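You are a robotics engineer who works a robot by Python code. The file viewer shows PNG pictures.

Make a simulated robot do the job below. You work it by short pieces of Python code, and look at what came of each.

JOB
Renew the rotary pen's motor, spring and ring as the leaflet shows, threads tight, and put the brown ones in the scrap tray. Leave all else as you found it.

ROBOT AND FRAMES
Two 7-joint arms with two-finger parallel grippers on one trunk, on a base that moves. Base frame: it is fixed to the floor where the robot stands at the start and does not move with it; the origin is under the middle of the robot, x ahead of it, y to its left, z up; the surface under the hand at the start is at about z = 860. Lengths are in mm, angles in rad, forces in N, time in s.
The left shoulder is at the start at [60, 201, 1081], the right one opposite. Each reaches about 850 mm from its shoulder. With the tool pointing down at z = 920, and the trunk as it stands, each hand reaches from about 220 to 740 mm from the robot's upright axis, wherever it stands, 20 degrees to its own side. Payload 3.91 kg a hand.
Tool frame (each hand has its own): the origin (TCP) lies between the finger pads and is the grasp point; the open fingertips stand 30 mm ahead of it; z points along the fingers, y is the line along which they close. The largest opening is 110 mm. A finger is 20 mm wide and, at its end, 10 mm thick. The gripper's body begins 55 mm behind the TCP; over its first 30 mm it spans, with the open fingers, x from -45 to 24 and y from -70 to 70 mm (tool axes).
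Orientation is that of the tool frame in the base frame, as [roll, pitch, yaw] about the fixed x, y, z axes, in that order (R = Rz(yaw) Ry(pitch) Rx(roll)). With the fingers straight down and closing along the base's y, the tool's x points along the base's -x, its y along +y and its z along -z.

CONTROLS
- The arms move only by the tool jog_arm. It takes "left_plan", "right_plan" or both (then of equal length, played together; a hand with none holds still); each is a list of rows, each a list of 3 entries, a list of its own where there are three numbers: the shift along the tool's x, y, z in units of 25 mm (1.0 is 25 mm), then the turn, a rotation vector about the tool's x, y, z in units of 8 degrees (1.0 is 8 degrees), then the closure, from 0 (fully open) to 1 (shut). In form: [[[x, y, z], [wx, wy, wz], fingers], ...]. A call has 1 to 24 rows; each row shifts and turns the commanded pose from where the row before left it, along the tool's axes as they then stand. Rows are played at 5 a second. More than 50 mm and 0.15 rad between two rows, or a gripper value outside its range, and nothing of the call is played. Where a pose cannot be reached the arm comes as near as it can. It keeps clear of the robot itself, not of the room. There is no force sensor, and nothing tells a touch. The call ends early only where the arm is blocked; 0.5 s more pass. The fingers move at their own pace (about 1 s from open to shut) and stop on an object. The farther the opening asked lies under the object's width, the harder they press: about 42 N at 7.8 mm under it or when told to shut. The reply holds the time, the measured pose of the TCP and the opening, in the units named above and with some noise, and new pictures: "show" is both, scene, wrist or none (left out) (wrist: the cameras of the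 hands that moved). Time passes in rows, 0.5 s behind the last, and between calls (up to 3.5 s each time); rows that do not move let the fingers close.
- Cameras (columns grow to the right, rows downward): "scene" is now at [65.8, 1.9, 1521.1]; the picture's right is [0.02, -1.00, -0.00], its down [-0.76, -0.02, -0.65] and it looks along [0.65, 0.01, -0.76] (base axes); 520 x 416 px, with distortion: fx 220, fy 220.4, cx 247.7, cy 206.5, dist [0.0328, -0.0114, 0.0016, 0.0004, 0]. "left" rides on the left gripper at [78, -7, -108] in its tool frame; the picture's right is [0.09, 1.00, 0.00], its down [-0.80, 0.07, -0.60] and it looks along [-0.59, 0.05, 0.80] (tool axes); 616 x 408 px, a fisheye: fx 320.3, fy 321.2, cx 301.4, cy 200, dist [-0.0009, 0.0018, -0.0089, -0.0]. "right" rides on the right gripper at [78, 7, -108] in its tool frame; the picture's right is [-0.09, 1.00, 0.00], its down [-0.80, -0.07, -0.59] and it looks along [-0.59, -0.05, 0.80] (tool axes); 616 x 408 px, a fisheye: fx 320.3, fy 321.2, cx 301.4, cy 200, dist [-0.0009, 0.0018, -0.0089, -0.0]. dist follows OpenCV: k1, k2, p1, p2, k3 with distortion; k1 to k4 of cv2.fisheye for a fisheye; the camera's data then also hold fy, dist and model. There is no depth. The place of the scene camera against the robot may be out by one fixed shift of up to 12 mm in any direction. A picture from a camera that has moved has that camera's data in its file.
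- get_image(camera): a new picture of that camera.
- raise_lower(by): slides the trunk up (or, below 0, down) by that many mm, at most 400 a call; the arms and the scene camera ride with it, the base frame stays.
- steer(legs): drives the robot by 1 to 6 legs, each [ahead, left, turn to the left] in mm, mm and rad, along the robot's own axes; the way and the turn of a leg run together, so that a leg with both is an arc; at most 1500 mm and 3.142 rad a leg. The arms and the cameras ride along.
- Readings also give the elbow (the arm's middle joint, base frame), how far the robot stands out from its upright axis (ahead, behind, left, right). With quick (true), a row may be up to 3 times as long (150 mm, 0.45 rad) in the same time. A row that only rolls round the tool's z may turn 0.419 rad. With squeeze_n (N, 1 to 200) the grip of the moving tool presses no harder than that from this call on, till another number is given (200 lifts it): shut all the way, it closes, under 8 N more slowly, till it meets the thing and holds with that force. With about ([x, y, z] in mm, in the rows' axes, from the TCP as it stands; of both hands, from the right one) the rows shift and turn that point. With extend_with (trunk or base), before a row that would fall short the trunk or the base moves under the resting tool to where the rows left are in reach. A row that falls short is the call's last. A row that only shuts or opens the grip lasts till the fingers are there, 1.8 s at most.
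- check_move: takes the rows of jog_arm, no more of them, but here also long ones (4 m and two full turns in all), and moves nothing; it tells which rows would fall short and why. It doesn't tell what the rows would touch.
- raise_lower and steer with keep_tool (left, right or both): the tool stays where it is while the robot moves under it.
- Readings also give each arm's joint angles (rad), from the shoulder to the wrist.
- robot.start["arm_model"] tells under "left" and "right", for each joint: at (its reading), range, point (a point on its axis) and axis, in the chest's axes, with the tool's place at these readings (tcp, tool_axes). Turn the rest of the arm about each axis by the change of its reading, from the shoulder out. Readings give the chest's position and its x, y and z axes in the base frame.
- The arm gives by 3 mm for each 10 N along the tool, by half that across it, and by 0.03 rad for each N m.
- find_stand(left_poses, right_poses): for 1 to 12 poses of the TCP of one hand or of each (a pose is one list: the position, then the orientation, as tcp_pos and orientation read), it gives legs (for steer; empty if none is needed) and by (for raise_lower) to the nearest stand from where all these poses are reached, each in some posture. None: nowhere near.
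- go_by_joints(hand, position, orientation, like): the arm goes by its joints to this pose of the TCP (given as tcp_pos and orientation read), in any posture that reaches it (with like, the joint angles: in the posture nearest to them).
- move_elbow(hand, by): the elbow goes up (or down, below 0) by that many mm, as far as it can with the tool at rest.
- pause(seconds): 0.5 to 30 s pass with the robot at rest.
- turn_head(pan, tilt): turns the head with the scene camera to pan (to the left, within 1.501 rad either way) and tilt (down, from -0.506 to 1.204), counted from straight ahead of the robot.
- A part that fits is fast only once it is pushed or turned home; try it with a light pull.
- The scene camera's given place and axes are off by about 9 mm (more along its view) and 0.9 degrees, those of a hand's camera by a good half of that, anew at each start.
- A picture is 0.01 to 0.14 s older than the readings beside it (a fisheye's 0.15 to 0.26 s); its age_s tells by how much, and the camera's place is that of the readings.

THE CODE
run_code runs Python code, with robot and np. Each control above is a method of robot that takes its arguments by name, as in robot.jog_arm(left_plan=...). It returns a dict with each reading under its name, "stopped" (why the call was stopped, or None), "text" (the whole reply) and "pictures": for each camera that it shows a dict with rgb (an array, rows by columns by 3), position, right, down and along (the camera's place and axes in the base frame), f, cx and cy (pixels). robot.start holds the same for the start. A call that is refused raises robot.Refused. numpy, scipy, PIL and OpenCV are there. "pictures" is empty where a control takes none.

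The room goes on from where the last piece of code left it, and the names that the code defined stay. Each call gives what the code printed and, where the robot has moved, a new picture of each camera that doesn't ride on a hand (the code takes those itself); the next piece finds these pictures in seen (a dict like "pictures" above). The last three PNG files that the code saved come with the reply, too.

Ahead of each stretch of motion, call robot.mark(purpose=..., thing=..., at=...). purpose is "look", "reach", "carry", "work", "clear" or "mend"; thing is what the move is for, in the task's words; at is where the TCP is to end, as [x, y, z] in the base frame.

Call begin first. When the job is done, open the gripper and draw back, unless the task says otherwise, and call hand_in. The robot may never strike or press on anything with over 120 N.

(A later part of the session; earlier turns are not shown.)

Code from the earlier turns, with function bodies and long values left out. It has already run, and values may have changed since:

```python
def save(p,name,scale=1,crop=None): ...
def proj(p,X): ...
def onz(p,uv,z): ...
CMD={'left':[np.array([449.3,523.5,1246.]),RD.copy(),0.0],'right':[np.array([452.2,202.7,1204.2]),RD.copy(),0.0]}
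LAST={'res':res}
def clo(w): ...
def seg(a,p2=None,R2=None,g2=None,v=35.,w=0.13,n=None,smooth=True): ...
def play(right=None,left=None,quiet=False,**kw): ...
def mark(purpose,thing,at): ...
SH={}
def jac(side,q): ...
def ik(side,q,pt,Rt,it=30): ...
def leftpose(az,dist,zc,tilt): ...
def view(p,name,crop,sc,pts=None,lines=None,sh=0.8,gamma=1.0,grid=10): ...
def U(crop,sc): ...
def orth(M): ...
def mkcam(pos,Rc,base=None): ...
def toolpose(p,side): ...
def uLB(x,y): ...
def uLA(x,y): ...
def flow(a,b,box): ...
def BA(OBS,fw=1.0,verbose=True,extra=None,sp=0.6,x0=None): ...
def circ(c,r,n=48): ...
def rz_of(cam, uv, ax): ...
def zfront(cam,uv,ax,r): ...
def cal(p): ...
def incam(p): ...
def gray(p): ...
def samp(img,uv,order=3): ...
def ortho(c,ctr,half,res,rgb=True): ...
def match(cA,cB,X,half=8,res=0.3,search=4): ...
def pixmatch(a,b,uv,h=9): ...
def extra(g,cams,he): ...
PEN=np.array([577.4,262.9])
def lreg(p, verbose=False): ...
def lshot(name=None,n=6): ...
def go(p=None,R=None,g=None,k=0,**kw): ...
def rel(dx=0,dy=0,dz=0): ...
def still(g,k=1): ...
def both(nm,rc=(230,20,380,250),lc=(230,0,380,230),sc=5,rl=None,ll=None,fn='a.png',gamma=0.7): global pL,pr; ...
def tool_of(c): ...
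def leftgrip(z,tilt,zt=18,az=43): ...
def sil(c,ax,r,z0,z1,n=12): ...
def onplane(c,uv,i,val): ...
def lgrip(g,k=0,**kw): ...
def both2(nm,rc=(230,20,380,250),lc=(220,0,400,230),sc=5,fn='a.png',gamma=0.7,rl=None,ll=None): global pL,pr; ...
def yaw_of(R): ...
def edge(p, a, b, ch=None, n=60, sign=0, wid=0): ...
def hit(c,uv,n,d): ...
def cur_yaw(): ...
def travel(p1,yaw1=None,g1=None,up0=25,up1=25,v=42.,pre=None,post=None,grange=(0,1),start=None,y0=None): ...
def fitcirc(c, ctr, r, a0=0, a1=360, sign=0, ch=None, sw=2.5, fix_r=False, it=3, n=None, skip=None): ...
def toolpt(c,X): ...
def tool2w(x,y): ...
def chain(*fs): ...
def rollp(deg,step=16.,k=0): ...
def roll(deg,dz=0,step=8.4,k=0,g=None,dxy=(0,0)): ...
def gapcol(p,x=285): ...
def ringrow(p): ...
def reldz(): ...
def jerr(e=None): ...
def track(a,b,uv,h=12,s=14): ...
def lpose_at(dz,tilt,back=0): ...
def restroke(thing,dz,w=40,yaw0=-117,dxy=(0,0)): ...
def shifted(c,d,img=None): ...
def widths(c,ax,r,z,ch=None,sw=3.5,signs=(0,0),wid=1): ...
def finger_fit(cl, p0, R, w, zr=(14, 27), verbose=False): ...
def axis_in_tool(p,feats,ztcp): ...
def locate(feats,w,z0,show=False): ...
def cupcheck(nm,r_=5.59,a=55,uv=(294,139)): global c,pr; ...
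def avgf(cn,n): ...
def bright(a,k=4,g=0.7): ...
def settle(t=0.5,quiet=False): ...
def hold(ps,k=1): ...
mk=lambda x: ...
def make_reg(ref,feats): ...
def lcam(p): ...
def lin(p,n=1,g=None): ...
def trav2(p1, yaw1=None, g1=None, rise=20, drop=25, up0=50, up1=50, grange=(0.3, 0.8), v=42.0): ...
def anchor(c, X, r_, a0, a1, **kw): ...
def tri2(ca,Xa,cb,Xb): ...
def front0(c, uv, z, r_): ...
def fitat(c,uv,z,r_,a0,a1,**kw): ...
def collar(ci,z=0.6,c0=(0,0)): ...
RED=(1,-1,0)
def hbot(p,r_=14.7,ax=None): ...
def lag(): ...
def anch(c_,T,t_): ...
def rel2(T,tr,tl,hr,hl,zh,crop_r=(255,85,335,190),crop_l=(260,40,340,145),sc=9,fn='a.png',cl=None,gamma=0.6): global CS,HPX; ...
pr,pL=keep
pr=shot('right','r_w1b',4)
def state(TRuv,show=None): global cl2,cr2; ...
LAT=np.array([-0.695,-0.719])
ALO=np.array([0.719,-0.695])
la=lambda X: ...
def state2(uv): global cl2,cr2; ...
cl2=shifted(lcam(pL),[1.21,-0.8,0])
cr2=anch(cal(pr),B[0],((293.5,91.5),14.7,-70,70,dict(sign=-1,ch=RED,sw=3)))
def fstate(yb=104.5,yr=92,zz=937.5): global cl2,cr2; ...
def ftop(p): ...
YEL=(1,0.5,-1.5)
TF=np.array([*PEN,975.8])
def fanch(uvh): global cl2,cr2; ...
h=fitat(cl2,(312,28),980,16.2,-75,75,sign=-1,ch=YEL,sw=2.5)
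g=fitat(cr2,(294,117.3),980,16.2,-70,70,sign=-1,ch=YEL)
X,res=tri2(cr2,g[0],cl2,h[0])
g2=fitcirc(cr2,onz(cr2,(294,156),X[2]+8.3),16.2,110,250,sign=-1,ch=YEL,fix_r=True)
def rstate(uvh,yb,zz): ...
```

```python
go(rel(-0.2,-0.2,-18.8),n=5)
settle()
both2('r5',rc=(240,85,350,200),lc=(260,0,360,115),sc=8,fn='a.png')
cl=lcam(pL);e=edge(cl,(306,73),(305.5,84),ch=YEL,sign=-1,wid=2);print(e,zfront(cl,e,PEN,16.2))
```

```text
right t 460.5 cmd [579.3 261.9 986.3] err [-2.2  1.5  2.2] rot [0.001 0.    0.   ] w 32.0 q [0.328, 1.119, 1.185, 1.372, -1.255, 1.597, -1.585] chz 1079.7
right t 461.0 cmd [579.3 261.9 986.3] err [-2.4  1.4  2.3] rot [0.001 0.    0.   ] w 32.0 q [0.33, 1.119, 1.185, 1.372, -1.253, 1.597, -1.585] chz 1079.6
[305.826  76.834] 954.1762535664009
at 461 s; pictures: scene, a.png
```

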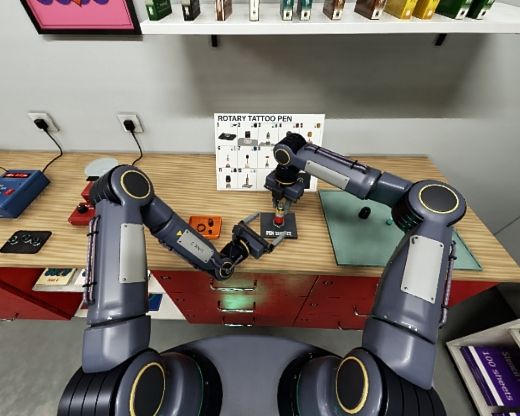

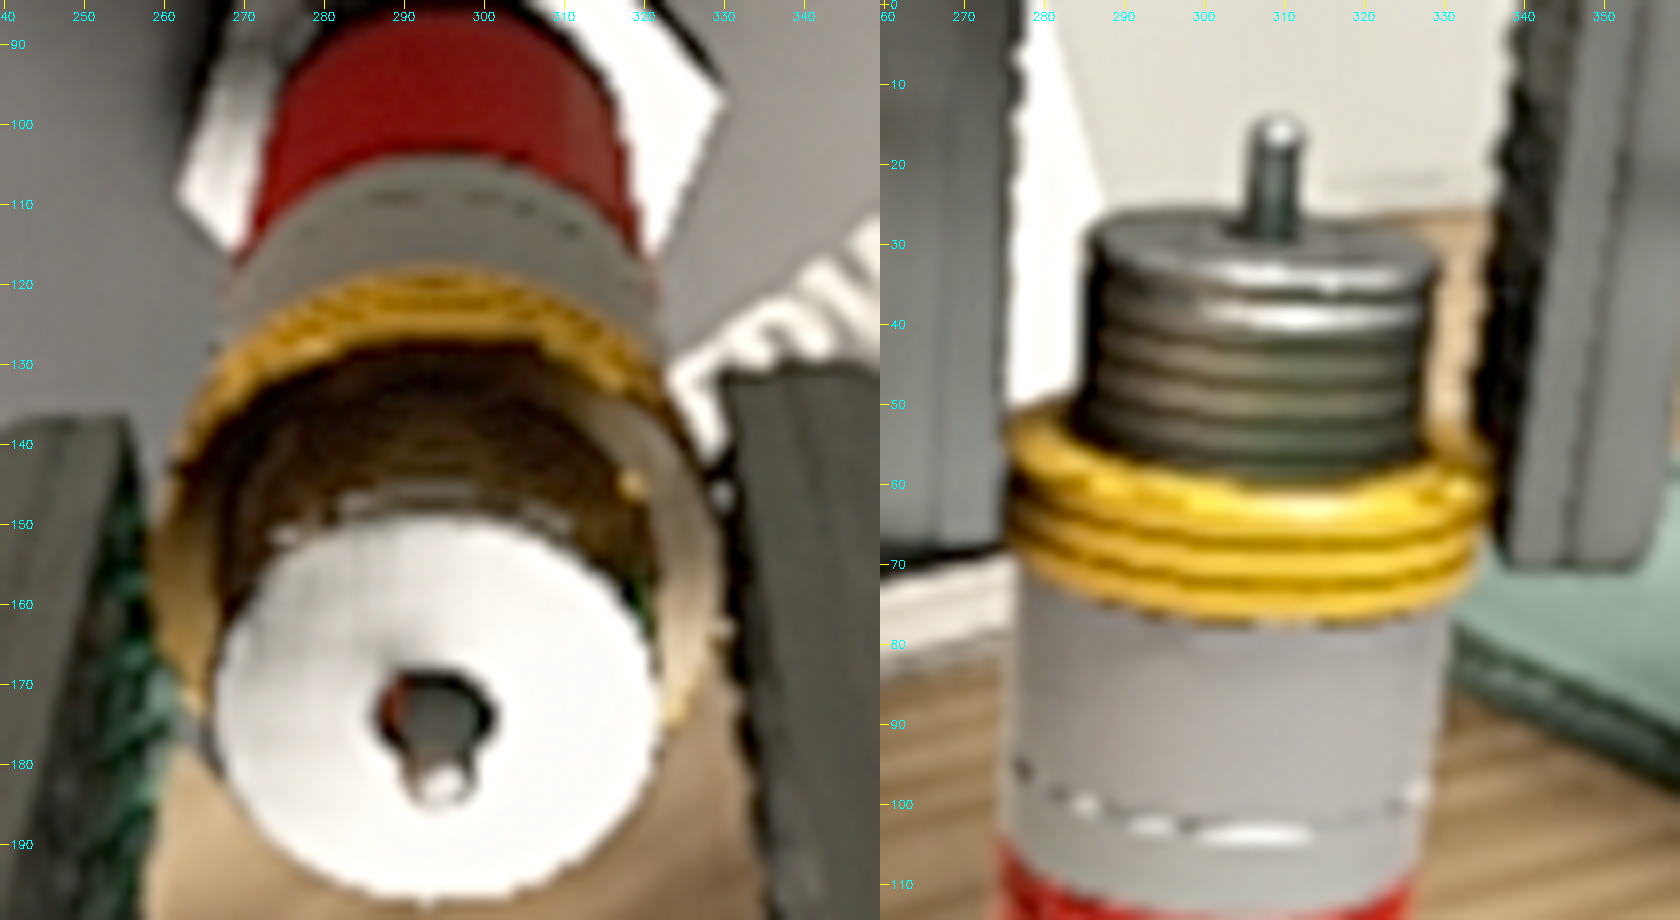

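```python
mark('clear','yellow ring',rel(dz=36))
play(right=chain(lambda:lin(rel(0,0,1),g=clo(36)),lambda:still(clo(48))),quiet=True)
mark('reach','grip',[629,-59.5,902.6])
pth=chain(lambda:trav2([629,-59.5,902.6],143,g1=clo(48),rise=36,drop=38,up0=15,up1=70))
print(np.round([[*q[0],yaw_of(q[1])] for q in pth],0))
play(right=pth)
settle()
both2('g1',rc=(235,100,355,240),lc=(260,0,360,110),sc=7,fn='a.png',gamma=0.55)
```

```text
[[ 579.  262. 1000.  143.]
 [ 579.  261. 1024.  143.]
 [ 585.  225. 1027.  143.]
 [ 591.  189. 1025.  143.]
 [ 596.  153. 1021.  143.]
 [ 602.  116. 1016.  143.]
 [ 607.   80. 1010.  143.]
 [ 613.   45. 1002.  143.]
 [ 618.   10.  992.  143.]
 [ 624.  -24.  978.  143.]
 [ 628.  -54.  957.  143.]
 [ 629.  -60.  930.  143.]
 [ 629.  -60.  912.  143.]
 [ 629.  -60.  903.  143.]]
right t 465.3 cmd [629.  -59.5 902.6] err [-0.8  0.6 -0.2] rot [0.002 0.002 0.   ] w 47.9 q [0.791, 1.176, 1.161, 0.983, -1.367, 1.511, -2.384] chz 1081.3
right t 465.8 cmd [629.  -59.5 902.6] err [-0.7  0.8 -0.1] rot [0.002 0.002 0.   ] w 47.9 q [0.791, 1.176, 1.161, 0.983, -1.367, 1.511, -2.384] chz 1081.3
at 466 s; pictures: scene, a.png
```

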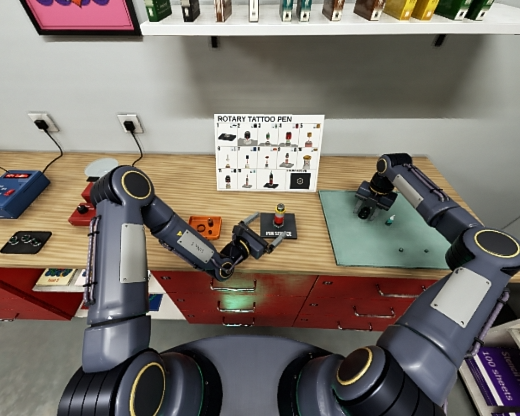

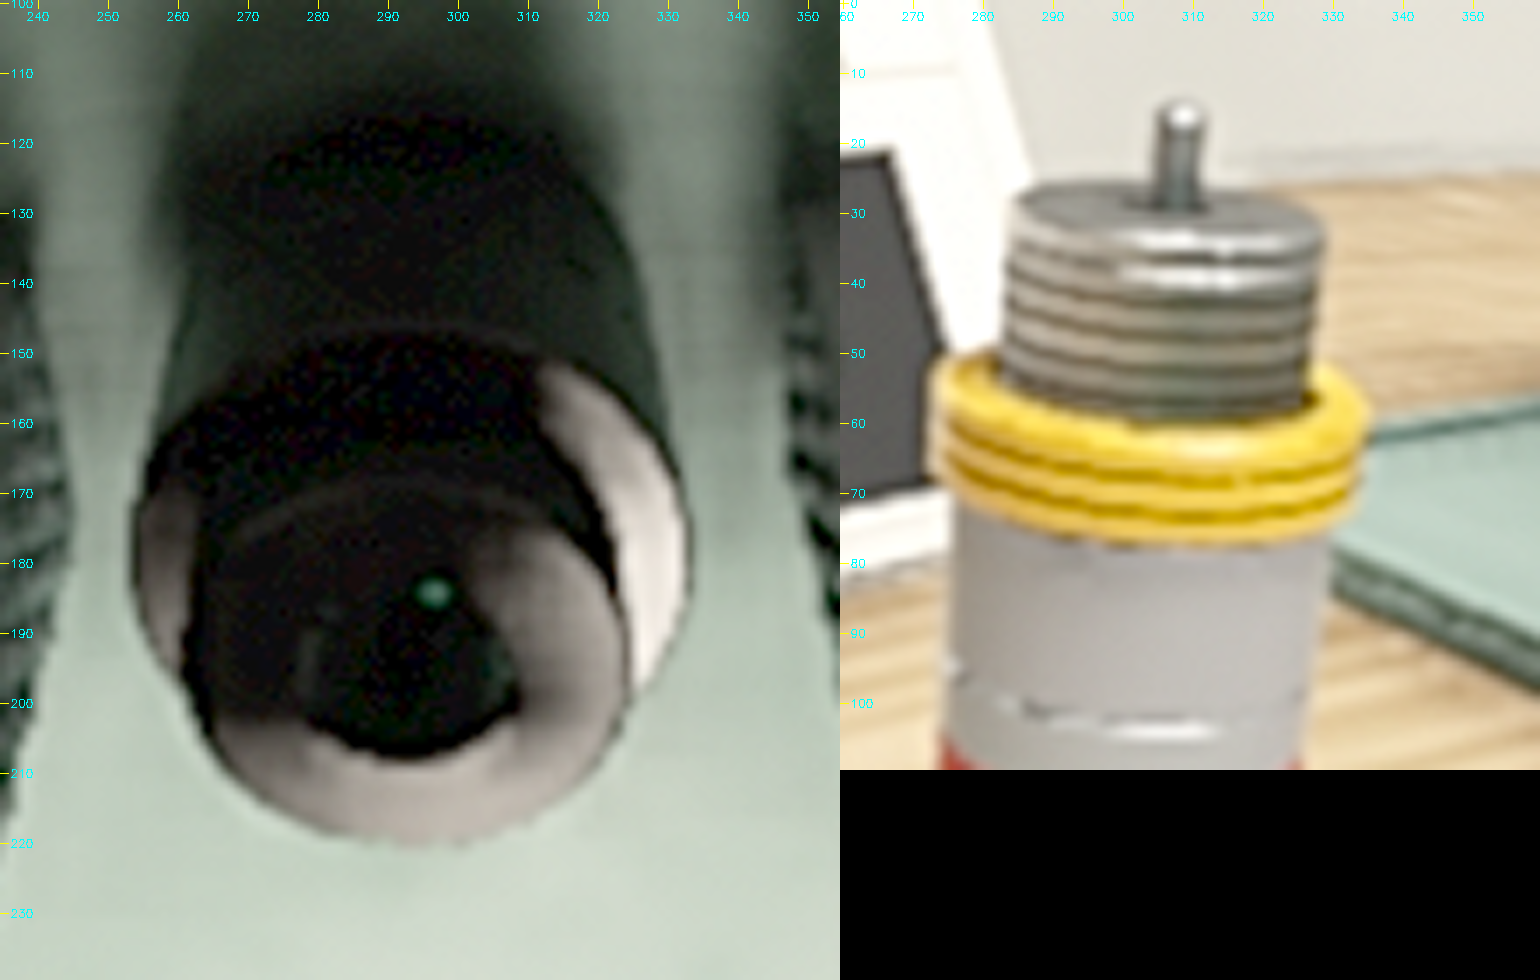

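```python
ci=incam(pr);f=fitcirc(ci,onz(ci,(293.3,195),-3.8),12,115,245,sign=1,fix_r=True);print(f,fitcirc(ci,onz(ci,(293.3,195),-3.8),5.7,120,240,sign=1,fix_r=True))
dd=tool2w(*f[0][:2])
play(right=chain(lambda:seg(CMD['right'],rel(dd[0],dd[1],0),None,clo(38),n=1),lambda:still(1.0)),squeeze_n=40)
mark('carry','grip',[579,262,1016])
pth=chain(lambda:trav2([579,262,1016],143,rise=14,drop=13,up0=100,up1=25))
print(np.round([[*q[0],yaw_of(q[1])] for q in pth],0))
play(right=pth)
settle()
both2('g2',rc=(240,65,350,230),lc=(260,0,360,125),sc=7,fn='a.png',gamma=0.55)
```

```text
(array([-1.545, -0.36 , -3.8  ]), 12.0, 0.27) (array([-1.66, -0.56, -3.8 ]), 5.7, 0.1)
right t 466.8 cmd [628.  -58.3 902.6] err [-1.1  1.2  1. ] rot [0.004 0.007 0.   ] w 32.0 q [0.791, 1.175, 1.161, 0.988, -1.363, 1.513, -2.381] chz 1081.2
[[ 628.  -58.  915.  143.]
 [ 627.  -52.  939.  143.]
 [ 623.  -28.  967.  143.]
 [ 618.    4.  987.  143.]
 [ 613.   39. 1001.  143.]
 [ 608.   74. 1013.  143.]
 [ 602.  110. 1022.  143.]
 [ 597.  147. 1029.  143.]
 [ 591.  184. 1034.  143.]
 [ 585.  221. 1036.  143.]
 [ 581.  249. 1035.  143.]
 [ 579.  262. 1025.  143.]
 [ 579.  262. 1016.  143.]]
right t 469.9 cmd [ 579.  262. 1016.] err [-2.4  2.4 -0.6] rot [-0.002  0.004  0.002] w 32.0 q [0.307, 1.086, 1.213, 1.339, -1.225, 1.649, -1.595] chz 1082.6
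right t 470.4 cmd [ 579.  262. 1016.] err [-2.   2.3  0.5] rot [-0.002  0.004  0.002] w 32.0 q [0.305, 1.086, 1.213, 1.339, -1.225, 1.649, -1.595] chz 1082.6
at 470 s; pictures: scene, a.png
```

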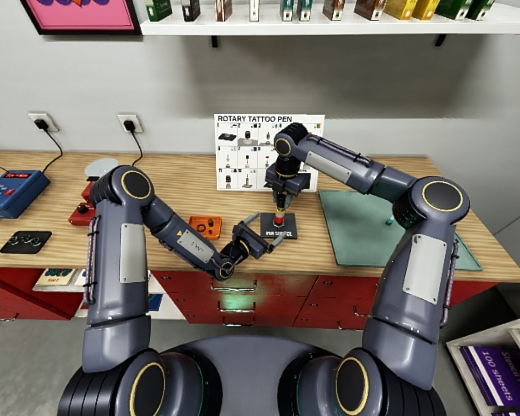

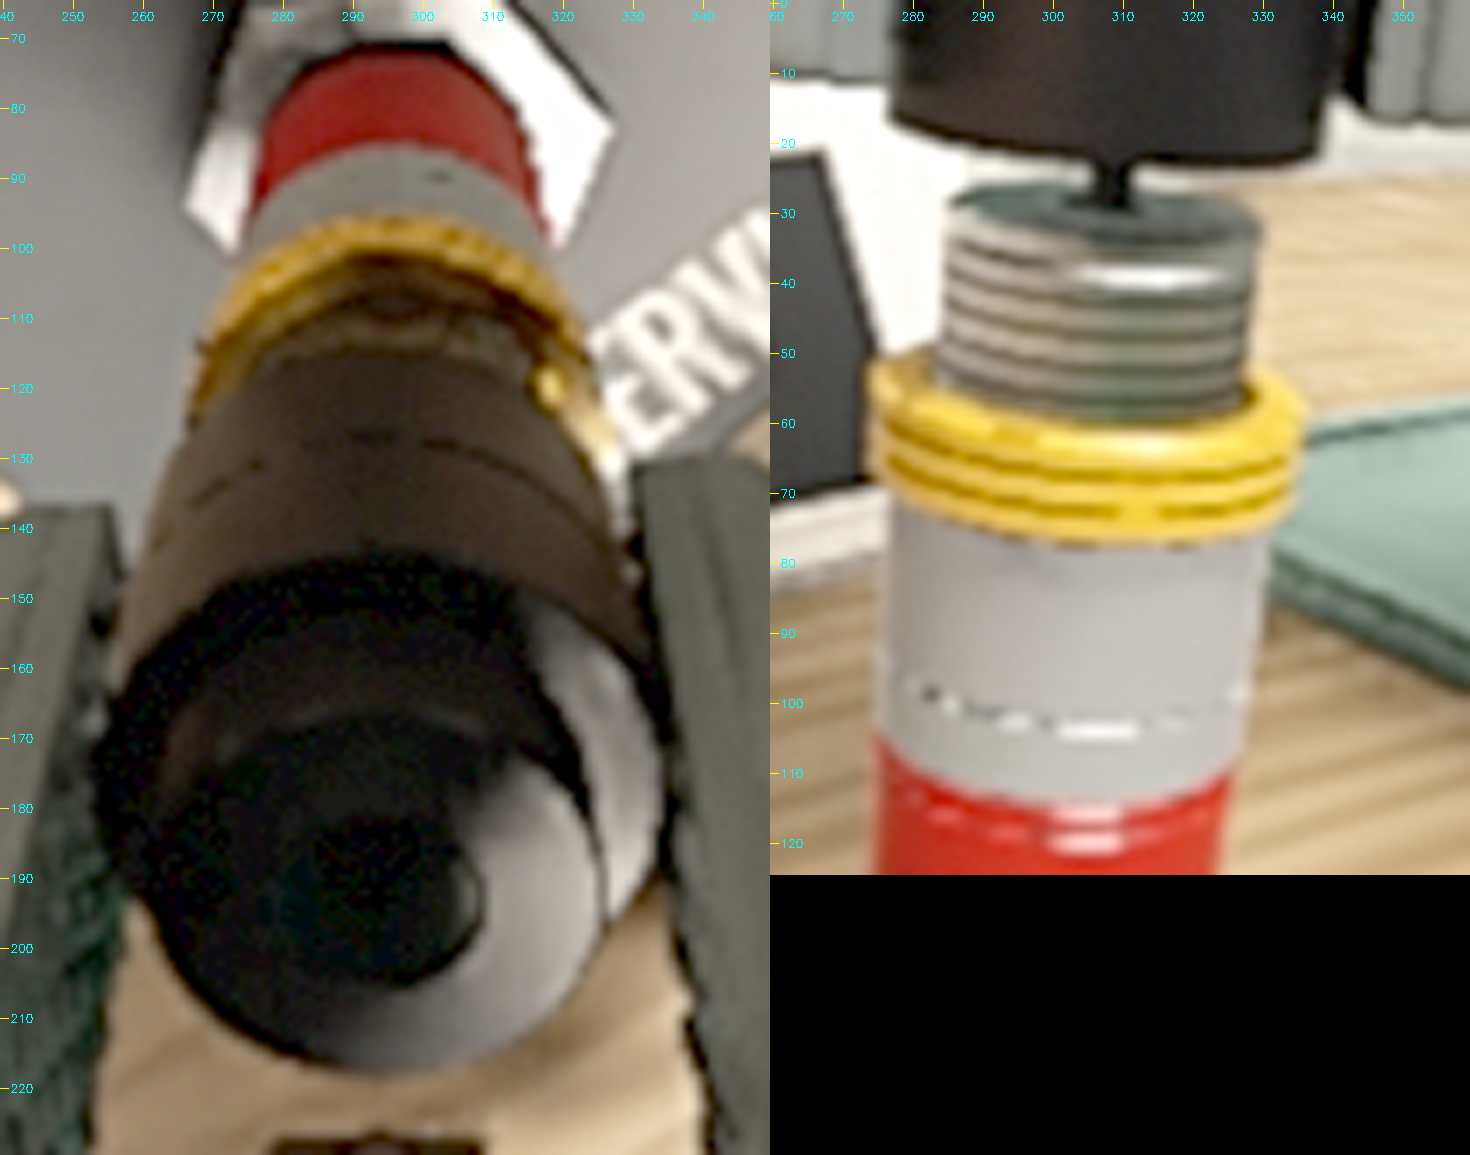

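```python
keep=(pr,pL);FB=[]
for k,uvh in (('r2',(293.2,145.3)),('r3',(294.3,148))):
    pr,pL=SH['r_'+k],SH['l_'+k];fanch(uvh)
    q=proj(cr2,circ([*PEN,932.3],15));u=q[q[:,1].argmin()]
    f=fitat(cr2,u,932.3,15,-70,70,sign=1,ch=RED,sw=3);print(k,f,la(f[0]));FB.append(f[0])
FB=np.mean(FB,0);pr,pL=keep
def gstate(yr,yb,zz):
    global cl2,cr2
    cr2=anch(cal(pr),FB,((296,yr),15,-70,70,dict(sign=1,ch=RED,sw=3)))
    cl=lcam(pL);w_=[widths(cl,PEN,11.7,z,sw=3.5) for z in (966,969)];off=np.mean([x[1] for x in w_]);cl2=shifted(cl,np.r_[-off*LAT+1.2*ALO,0])
    h=fitat(cl2,(311,yb),zz,16,-70,70,sign=1,sw=3);wl=[widths(cl2,PEN,16,zz+z,sw=4) for z in (1.5,2.5)]
    g=fitcirc(cr2,onz(cr2,(293.5,192.5),zz+38.9),12,125,235,sign=1,fix_r=True);gb=fitat(cr2,(294,114.3),zz,16,-60,60,sign=1,skip=[(-25,25)])
    hp=proj(cr2,g[0]);X,res=tri2(cr2,gb[0],cl2,h[0])
    print('spigot',w_,'| L bottom',la(h[0]),h[2],'L widths',wl,'| R nose',la(onz(cr2,hp,X[2]+38.9)),'R bottom',la(gb[0]),gb[2],'| tri',X.round(2),la(X),res)
gstate(85,22.5,981.5)
```

```text
hole fit (array([577.419, 263.981, 975.8  ]), 2.9, 0.21) spigot [(23.9, 0.33), (23.51, 0.36), (23.59, 0.37)]
r2 (array([577.761, 263.111, 932.3  ]), 15.0, 0.2) (np.float64(-0.4), np.float64(0.11))
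hole fit (array([576.646, 263.872, 975.8  ]), 2.9, 0.15) spigot [(23.81, 0.38), (23.55, 0.45), (23.52, 0.39)]
r3 (array([577.801, 262.573, 932.3  ]), 15.0, 0.27) (np.float64(-0.04), np.float64(0.52))
spigot [(23.63, 0.51), (23.65, 0.47)] | L bottom (np.float64(-0.83), np.float64(2.22)) 0.11 L widths [(32.04, -0.64), (32.07, -0.59)] | R nose (np.float64(-0.99), np.float64(-0.68)) R bottom (np.float64(-1.01), np.float64(0.51)) 0.11 | tri [578.5  263.12 981.76] (np.float64(-0.92), np.float64(0.64)) [0.09 0.09]
at 470 s; pictures: none, as the robot has not moved
```

```python
mark('carry','grip',rel(-0.6,-0.4,-17.5))
play(right=chain(lambda:lin(rel(-0.7,-0.4,-2.5)),lambda:seg(CMD['right'],rel(0,0,-6),n=4)))
settle()
both2('g3',rc=(240,65,350,230),lc=(260,0,360,125),sc=7,fn='a.png',gamma=0.55)
gstate(89.5,40,973.3)
```

```text
right t 472.0 cmd [ 578.3  261.6 1007.5] err [-1.7  2.6  0.3] rot [-0.002  0.004  0.002] w 32.0 q [0.316, 1.093, 1.204, 1.353, -1.232, 1.632, -1.592] chz 1082.6
right t 472.5 cmd [ 578.3  261.6 1007.5] err [-1.7  2.6  0.3] rot [-0.002  0.004  0.002] w 32.0 q [0.316, 1.093, 1.204, 1.351, -1.232, 1.632, -1.592] chz 1082.6
spigot [(23.51, 0.47), (23.63, 0.43)] | L bottom (np.float64(0.22), np.float64(0.8)) 0.18 L widths [(32.06, 0.17), (32.11, 0.23)] | R nose (np.float64(0.55), np.float64(-0.27)) R bottom (np.float64(-0.69), np.float64(-0.28)) 0.54 | tri [577.44 263.19 973.51] (np.float64(-0.24), np.float64(-0.17)) [0.45 0.45]
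at 473 s; pictures: scene, a.png
```

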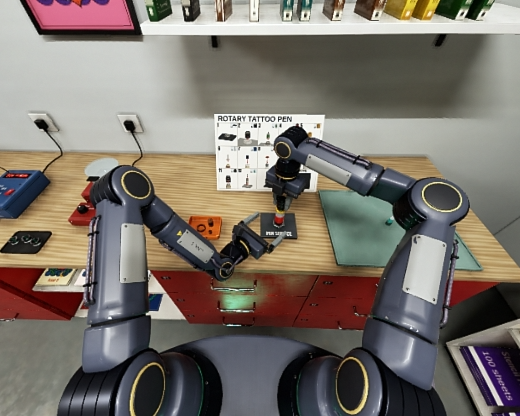

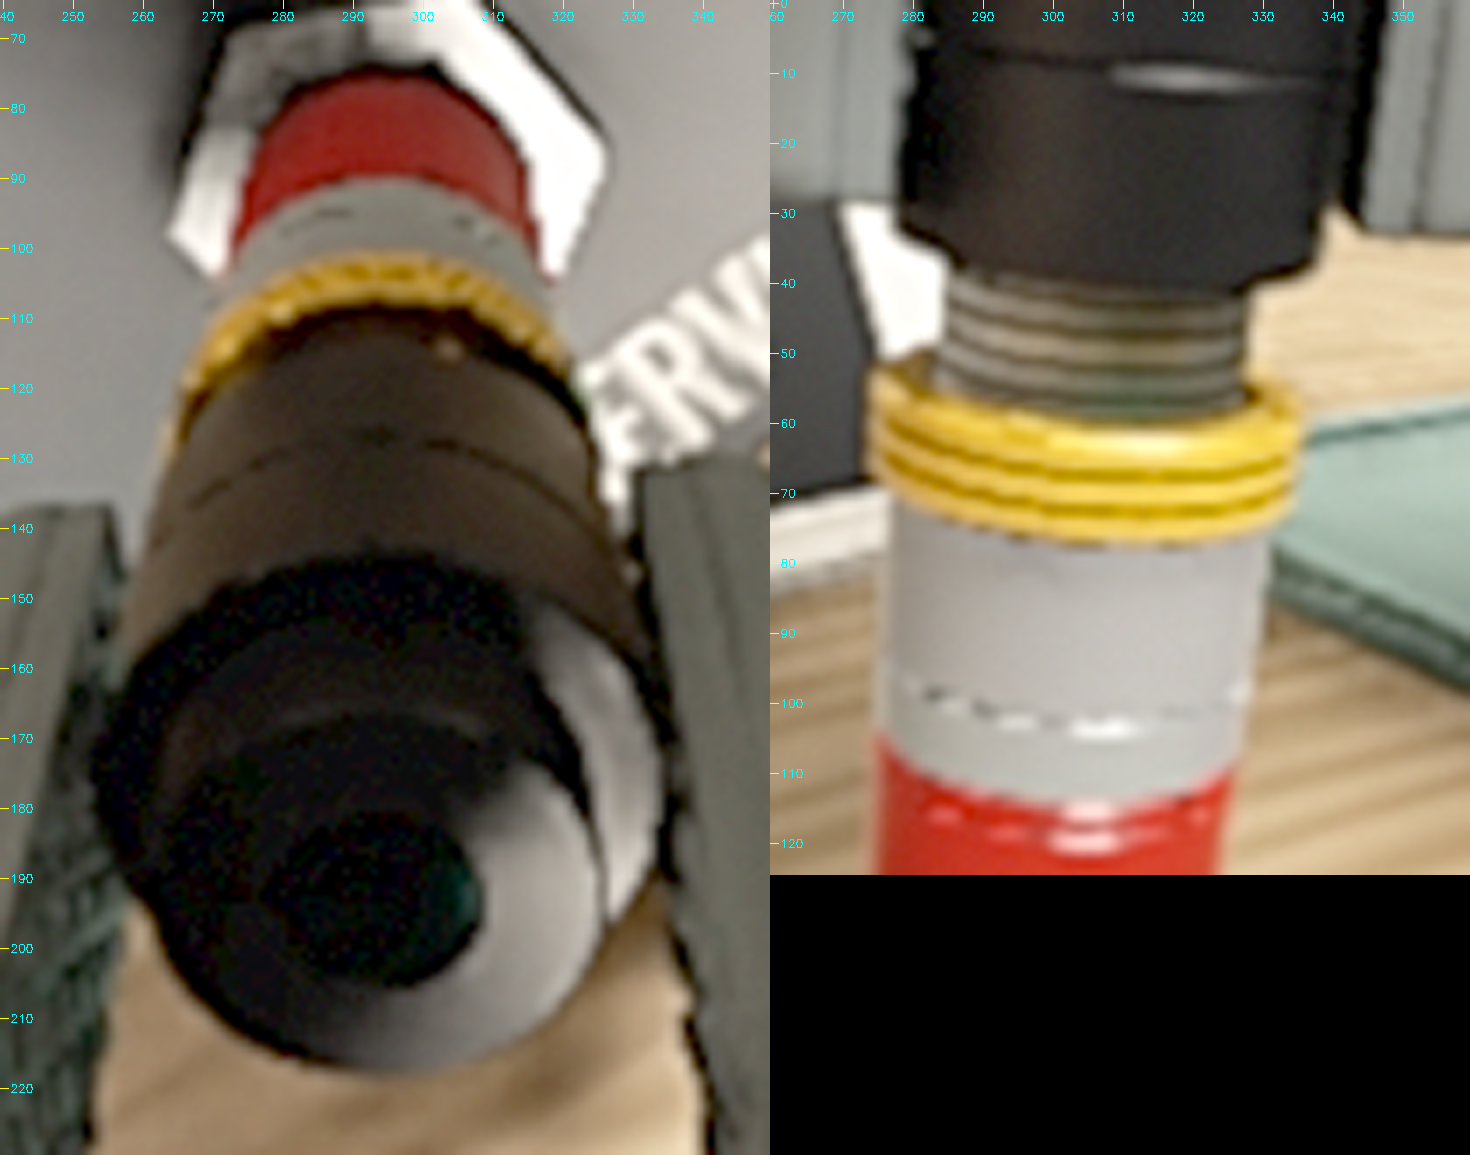

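```python
go(rel(0,0.3,-9.6),n=4)
both2('g4',rc=(240,65,350,230),lc=(260,0,360,125),sc=7,fn='b.png',gamma=0.55)
def gbot(p):
    cl=lcam(p);o=[]
    for x,dy in ((297,-1.2),(309,0),(321,0)):
        e=edge(cl,(x,50+dy),(x,62+dy),sign=1,wid=1.5);o.append(round(e[1],2))
    e=edge(cl,(312,15),(312,36),sign=0,wid=2)
    return o,round(zfront(cl,(309,o[1]),PEN,16),2)
print(gbot(pL))
```

```text
right t 473.5 cmd [578.3 261.9 997.9] err [-2.3  1.7  2.3] rot [0.003 0.001 0.002] w 32.0 q [0.323, 1.101, 1.196, 1.367, -1.237, 1.613, -1.587] chz 1082.7
([np.float64(60.29), np.float64(61.53), np.float64(61.52)], 962.39)
at 474 s; pictures: scene, b.png
```

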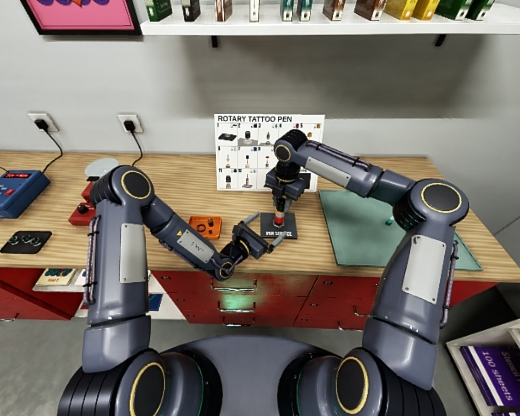

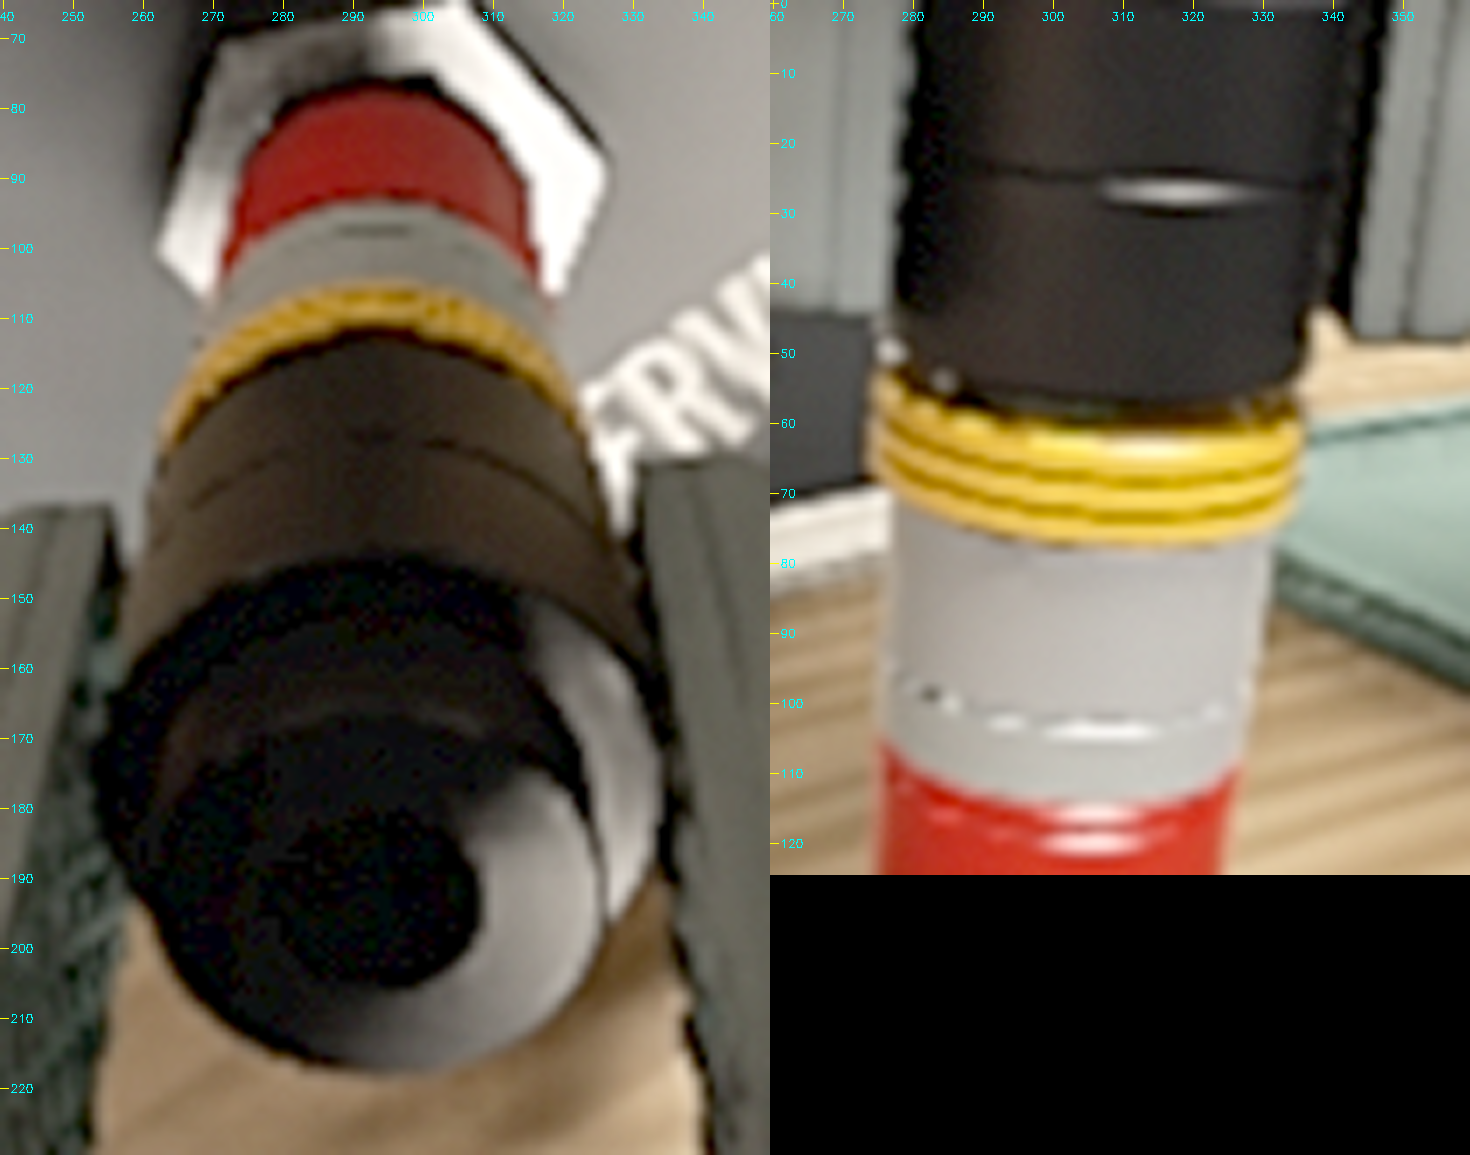

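```python
def groove(p):
    g=p['rgb'].astype(float).mean(2)[20:42,311:322].mean(1);g=g-np.median(g);g=np.maximum(g-0.3*g.max(),0);y=20+(g*np.arange(len(g))).sum()/g.sum()
    return round(y,2),round(zfront(lcam(p),(316,y),PEN,16),2)
print(groove(pL))
mark('work','grip (screw on)',rel(dz=-0.8))
tot=0
play(right=chain(lambda:roll(-8,-0.4,dxy=(0,0.5)),lambda:rollp(-172,step=18)));tot+=180
both2('g5',rc=(240,65,350,230),lc=(260,0,360,125),sc=7,fn='b.png',gamma=0.55);print(groove(pL))
```

```text
(np.float64(26.99), 980.39)
right t 476.3 cmd [578.3 262.4 997.5] err [-1.   1.2  2.4] rot [-0.003 -0.001 -0.004] w 32.0 q [0.18, 0.913, 0.826, 1.36, -0.956, 1.403, 1.447] chz 1080.3
(np.float64(27.93), 979.62)
at 476 s; pictures: scene, b.png
```

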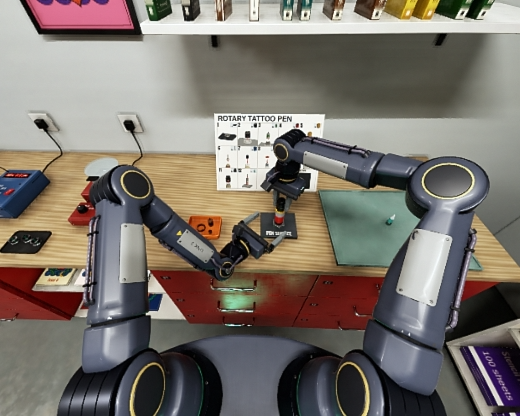

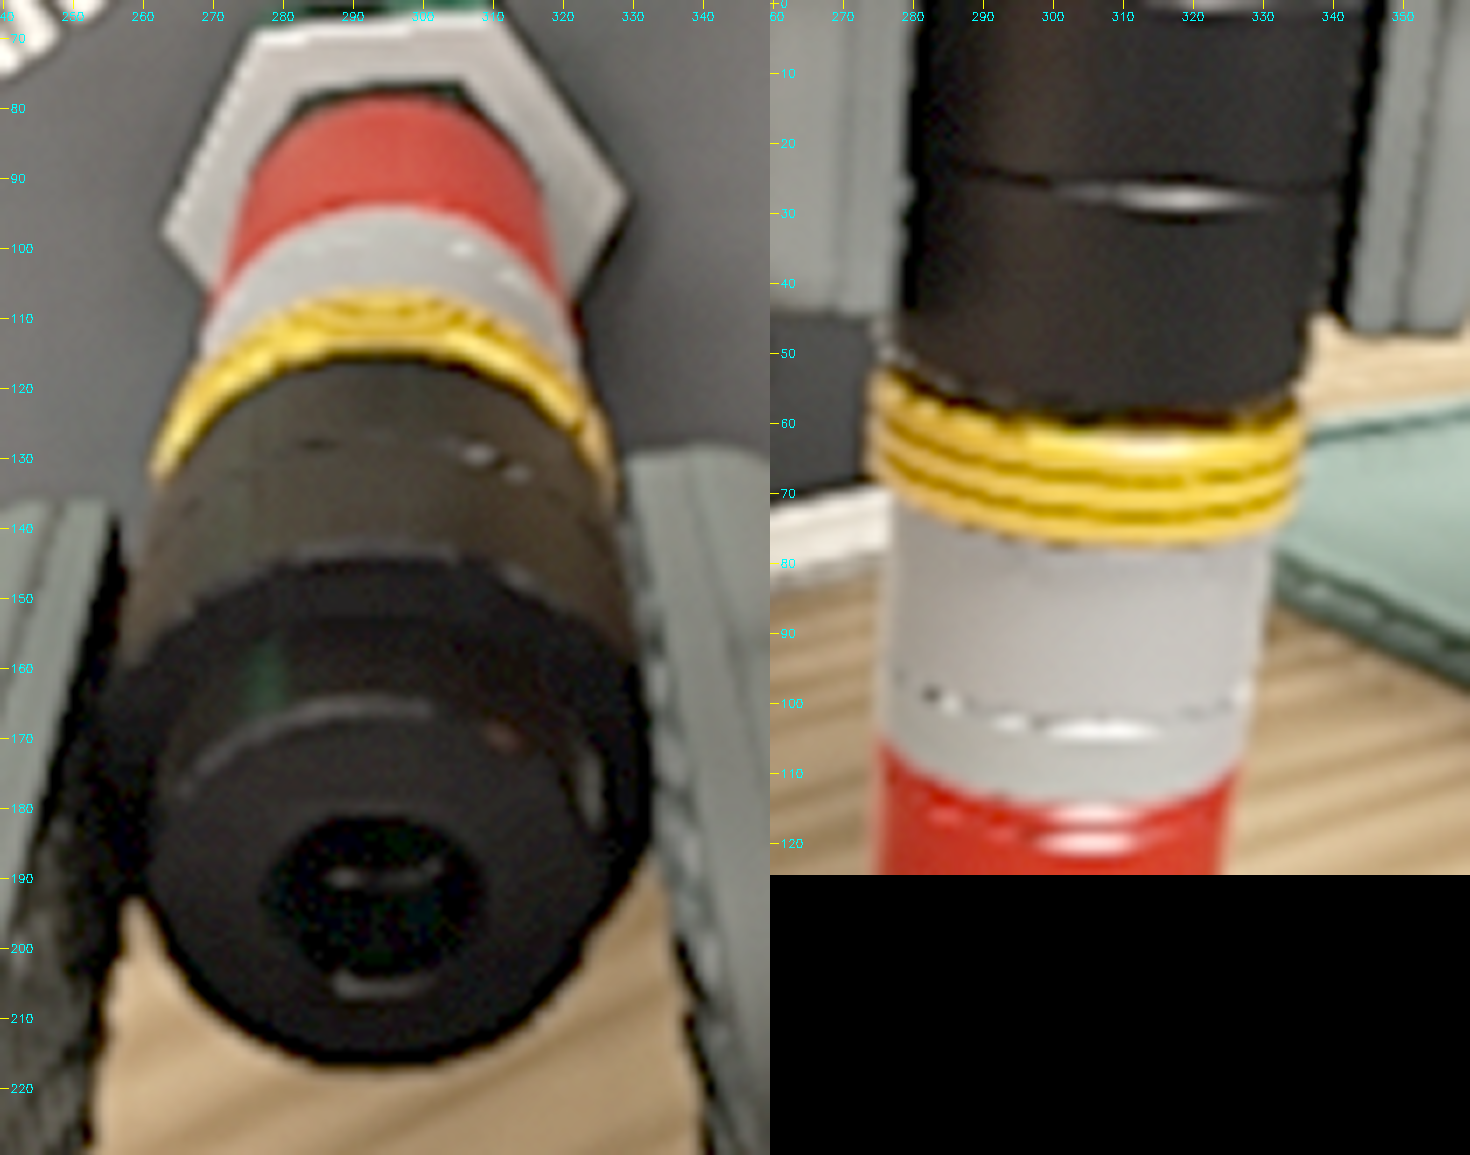

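```python
play(right=rollp(-80,step=20));tot+=80
for k in range(2):
    restroke('grip',0.6,w=45,yaw0=213)
    mark('work','grip (screw on)',rel(dz=-1.3))
    play(right=chain(lambda:roll(-8,-1.3),lambda:rollp(-322,step=20)));tot+=330
restroke('grip',0.3,w=45,yaw0=128)
l0=lag();print('lag0',l0,LAST['res']['right_grip_width'])
mark('work','grip (tighten)',rel(dz=-0.8))
play(right=chain(lambda:roll(-8,-0.8),lambda:rollp(-142,step=20)));tot+=150;print(tot,lag())
both2('g6',rc=(240,65,350,230),lc=(260,0,360,125),sc=7,fn='b.png',gamma=0.55);print(groove(pL))
```

```text
right t 477.6 cmd [578.3 262.4 997.5] err [-3.2  0.3  2.5] rot [-0.001 -0.004 -0.   ] w 31.9 q [0.058, 0.829, 0.578, 1.368, -0.778, 1.292, 2.754] chz 1080.6
right t 487.0 cmd [578.3 262.4 996.8] err [-0.9  1.1  0.2] rot [-0.002 -0.005 -0.001] w 32.3 q [0.077, 0.843, 0.613, 1.37, -0.806, 1.3, 2.768] chz 1080.7
right t 496.3 cmd [578.3 262.4 996.1] err [-0.6  1.4 -0.1] rot [ 0.    -0.002  0.003] w 31.8 q [0.086, 0.852, 0.627, 1.368, -0.817, 1.307, 2.772] chz 1081.4
lag0 0.005066607779360174 32.4
right t 503.1 cmd [578.3 262.4 995.6] err [-2.2  1.4  0.5] rot [-0.001 -0.005 -0.001] w 32.4 q [0.208, 0.939, 0.876, 1.368, -1.0, 1.417, 1.206] chz 1080.6
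1070 -0.0011187341504894353
(np.float64(33.11), 977.13)
at 503 s; pictures: scene, b.png
```

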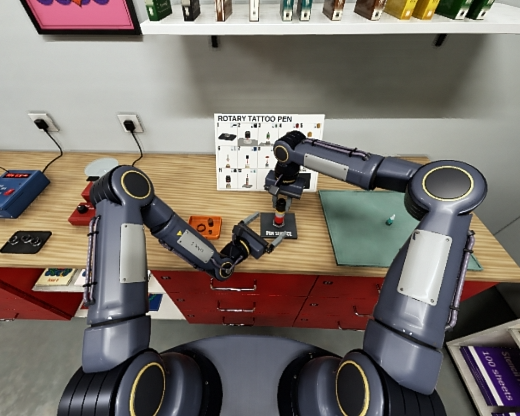

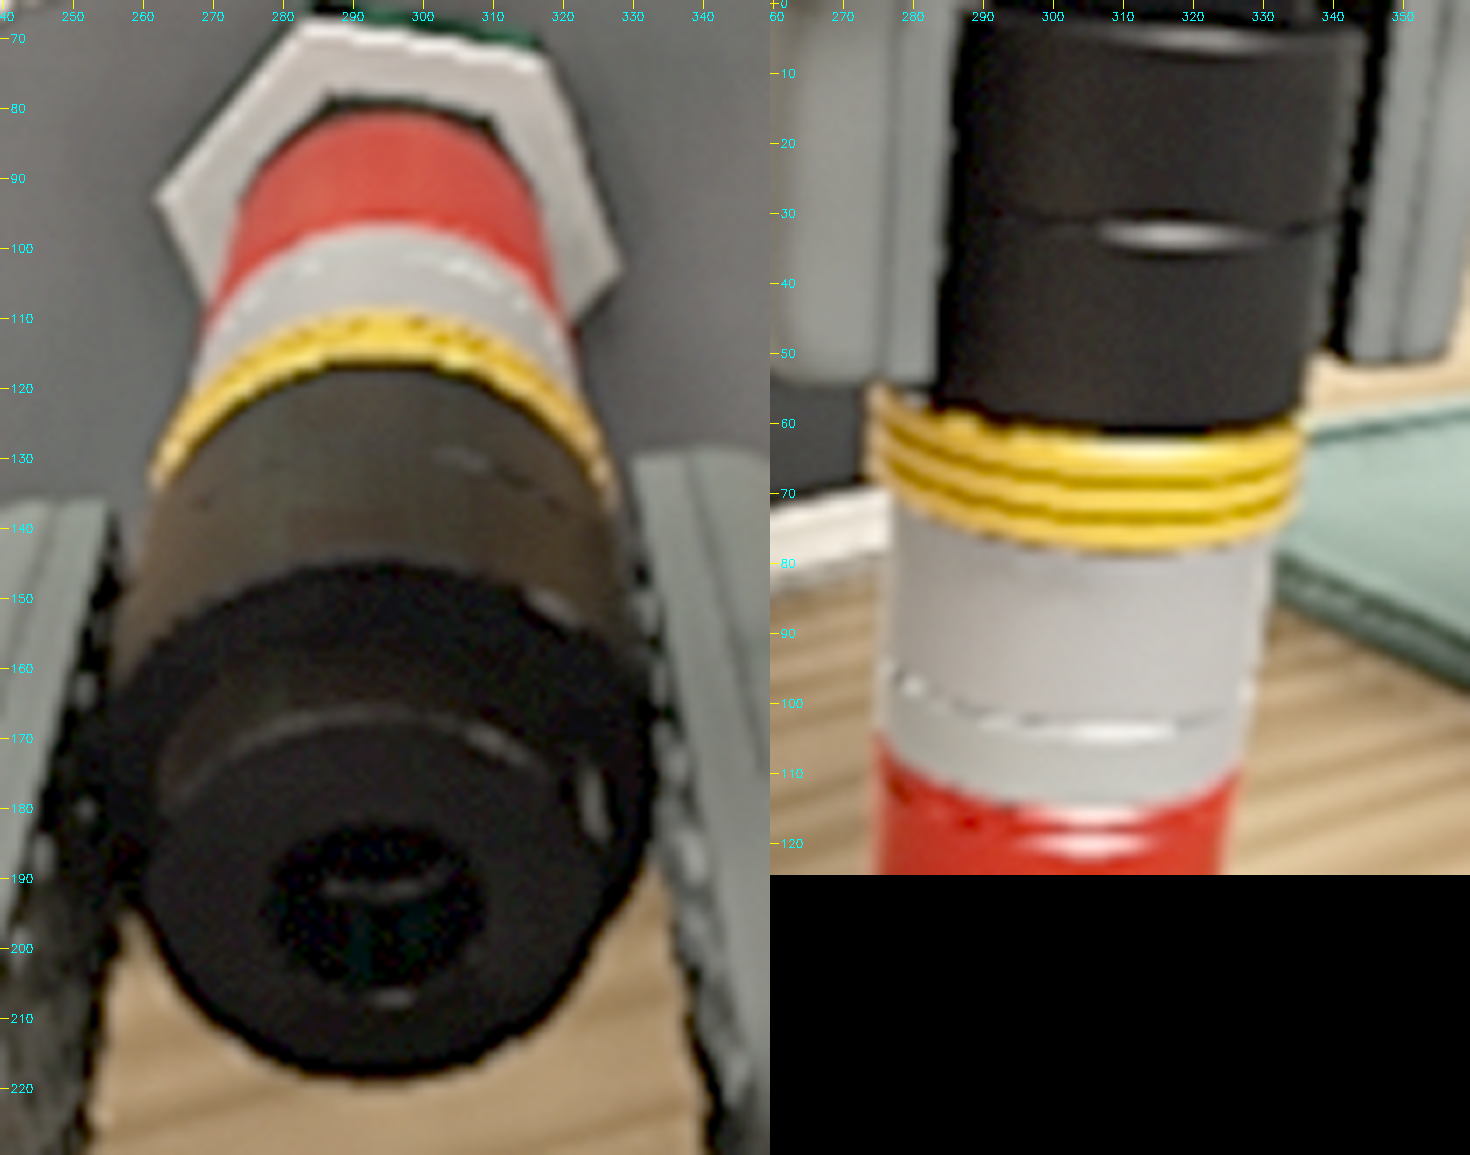

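```python
for k in range(3):
    play(right=rollp(-22,step=22),quiet=True);tot+=22;print(tot,round(cur_yaw()),round(lag(),4),LAST['res']['right_grip_width'])
    both2('g7_%d'%k,rc=(240,65,350,230),lc=(260,0,360,125),sc=7,fn='b.png',gamma=0.55)
save(np.hstack([view(SH[k],None,(250,100,340,230),5,gamma=0.55) for k in ('r_g6','r_g7_0','r_g7_1','r_g7_2')]),'a.png')
print(flow(SH['l_h7'],pL,(330,180,400,235)))
```

```text
1092 -44 0.0069 32.4
1114 -66 0.0118 31.4
1136 -88 0.0248 32.1
[-0.273  0.223  0.998]
at 505 s; pictures: scene, b.png, a.png
```

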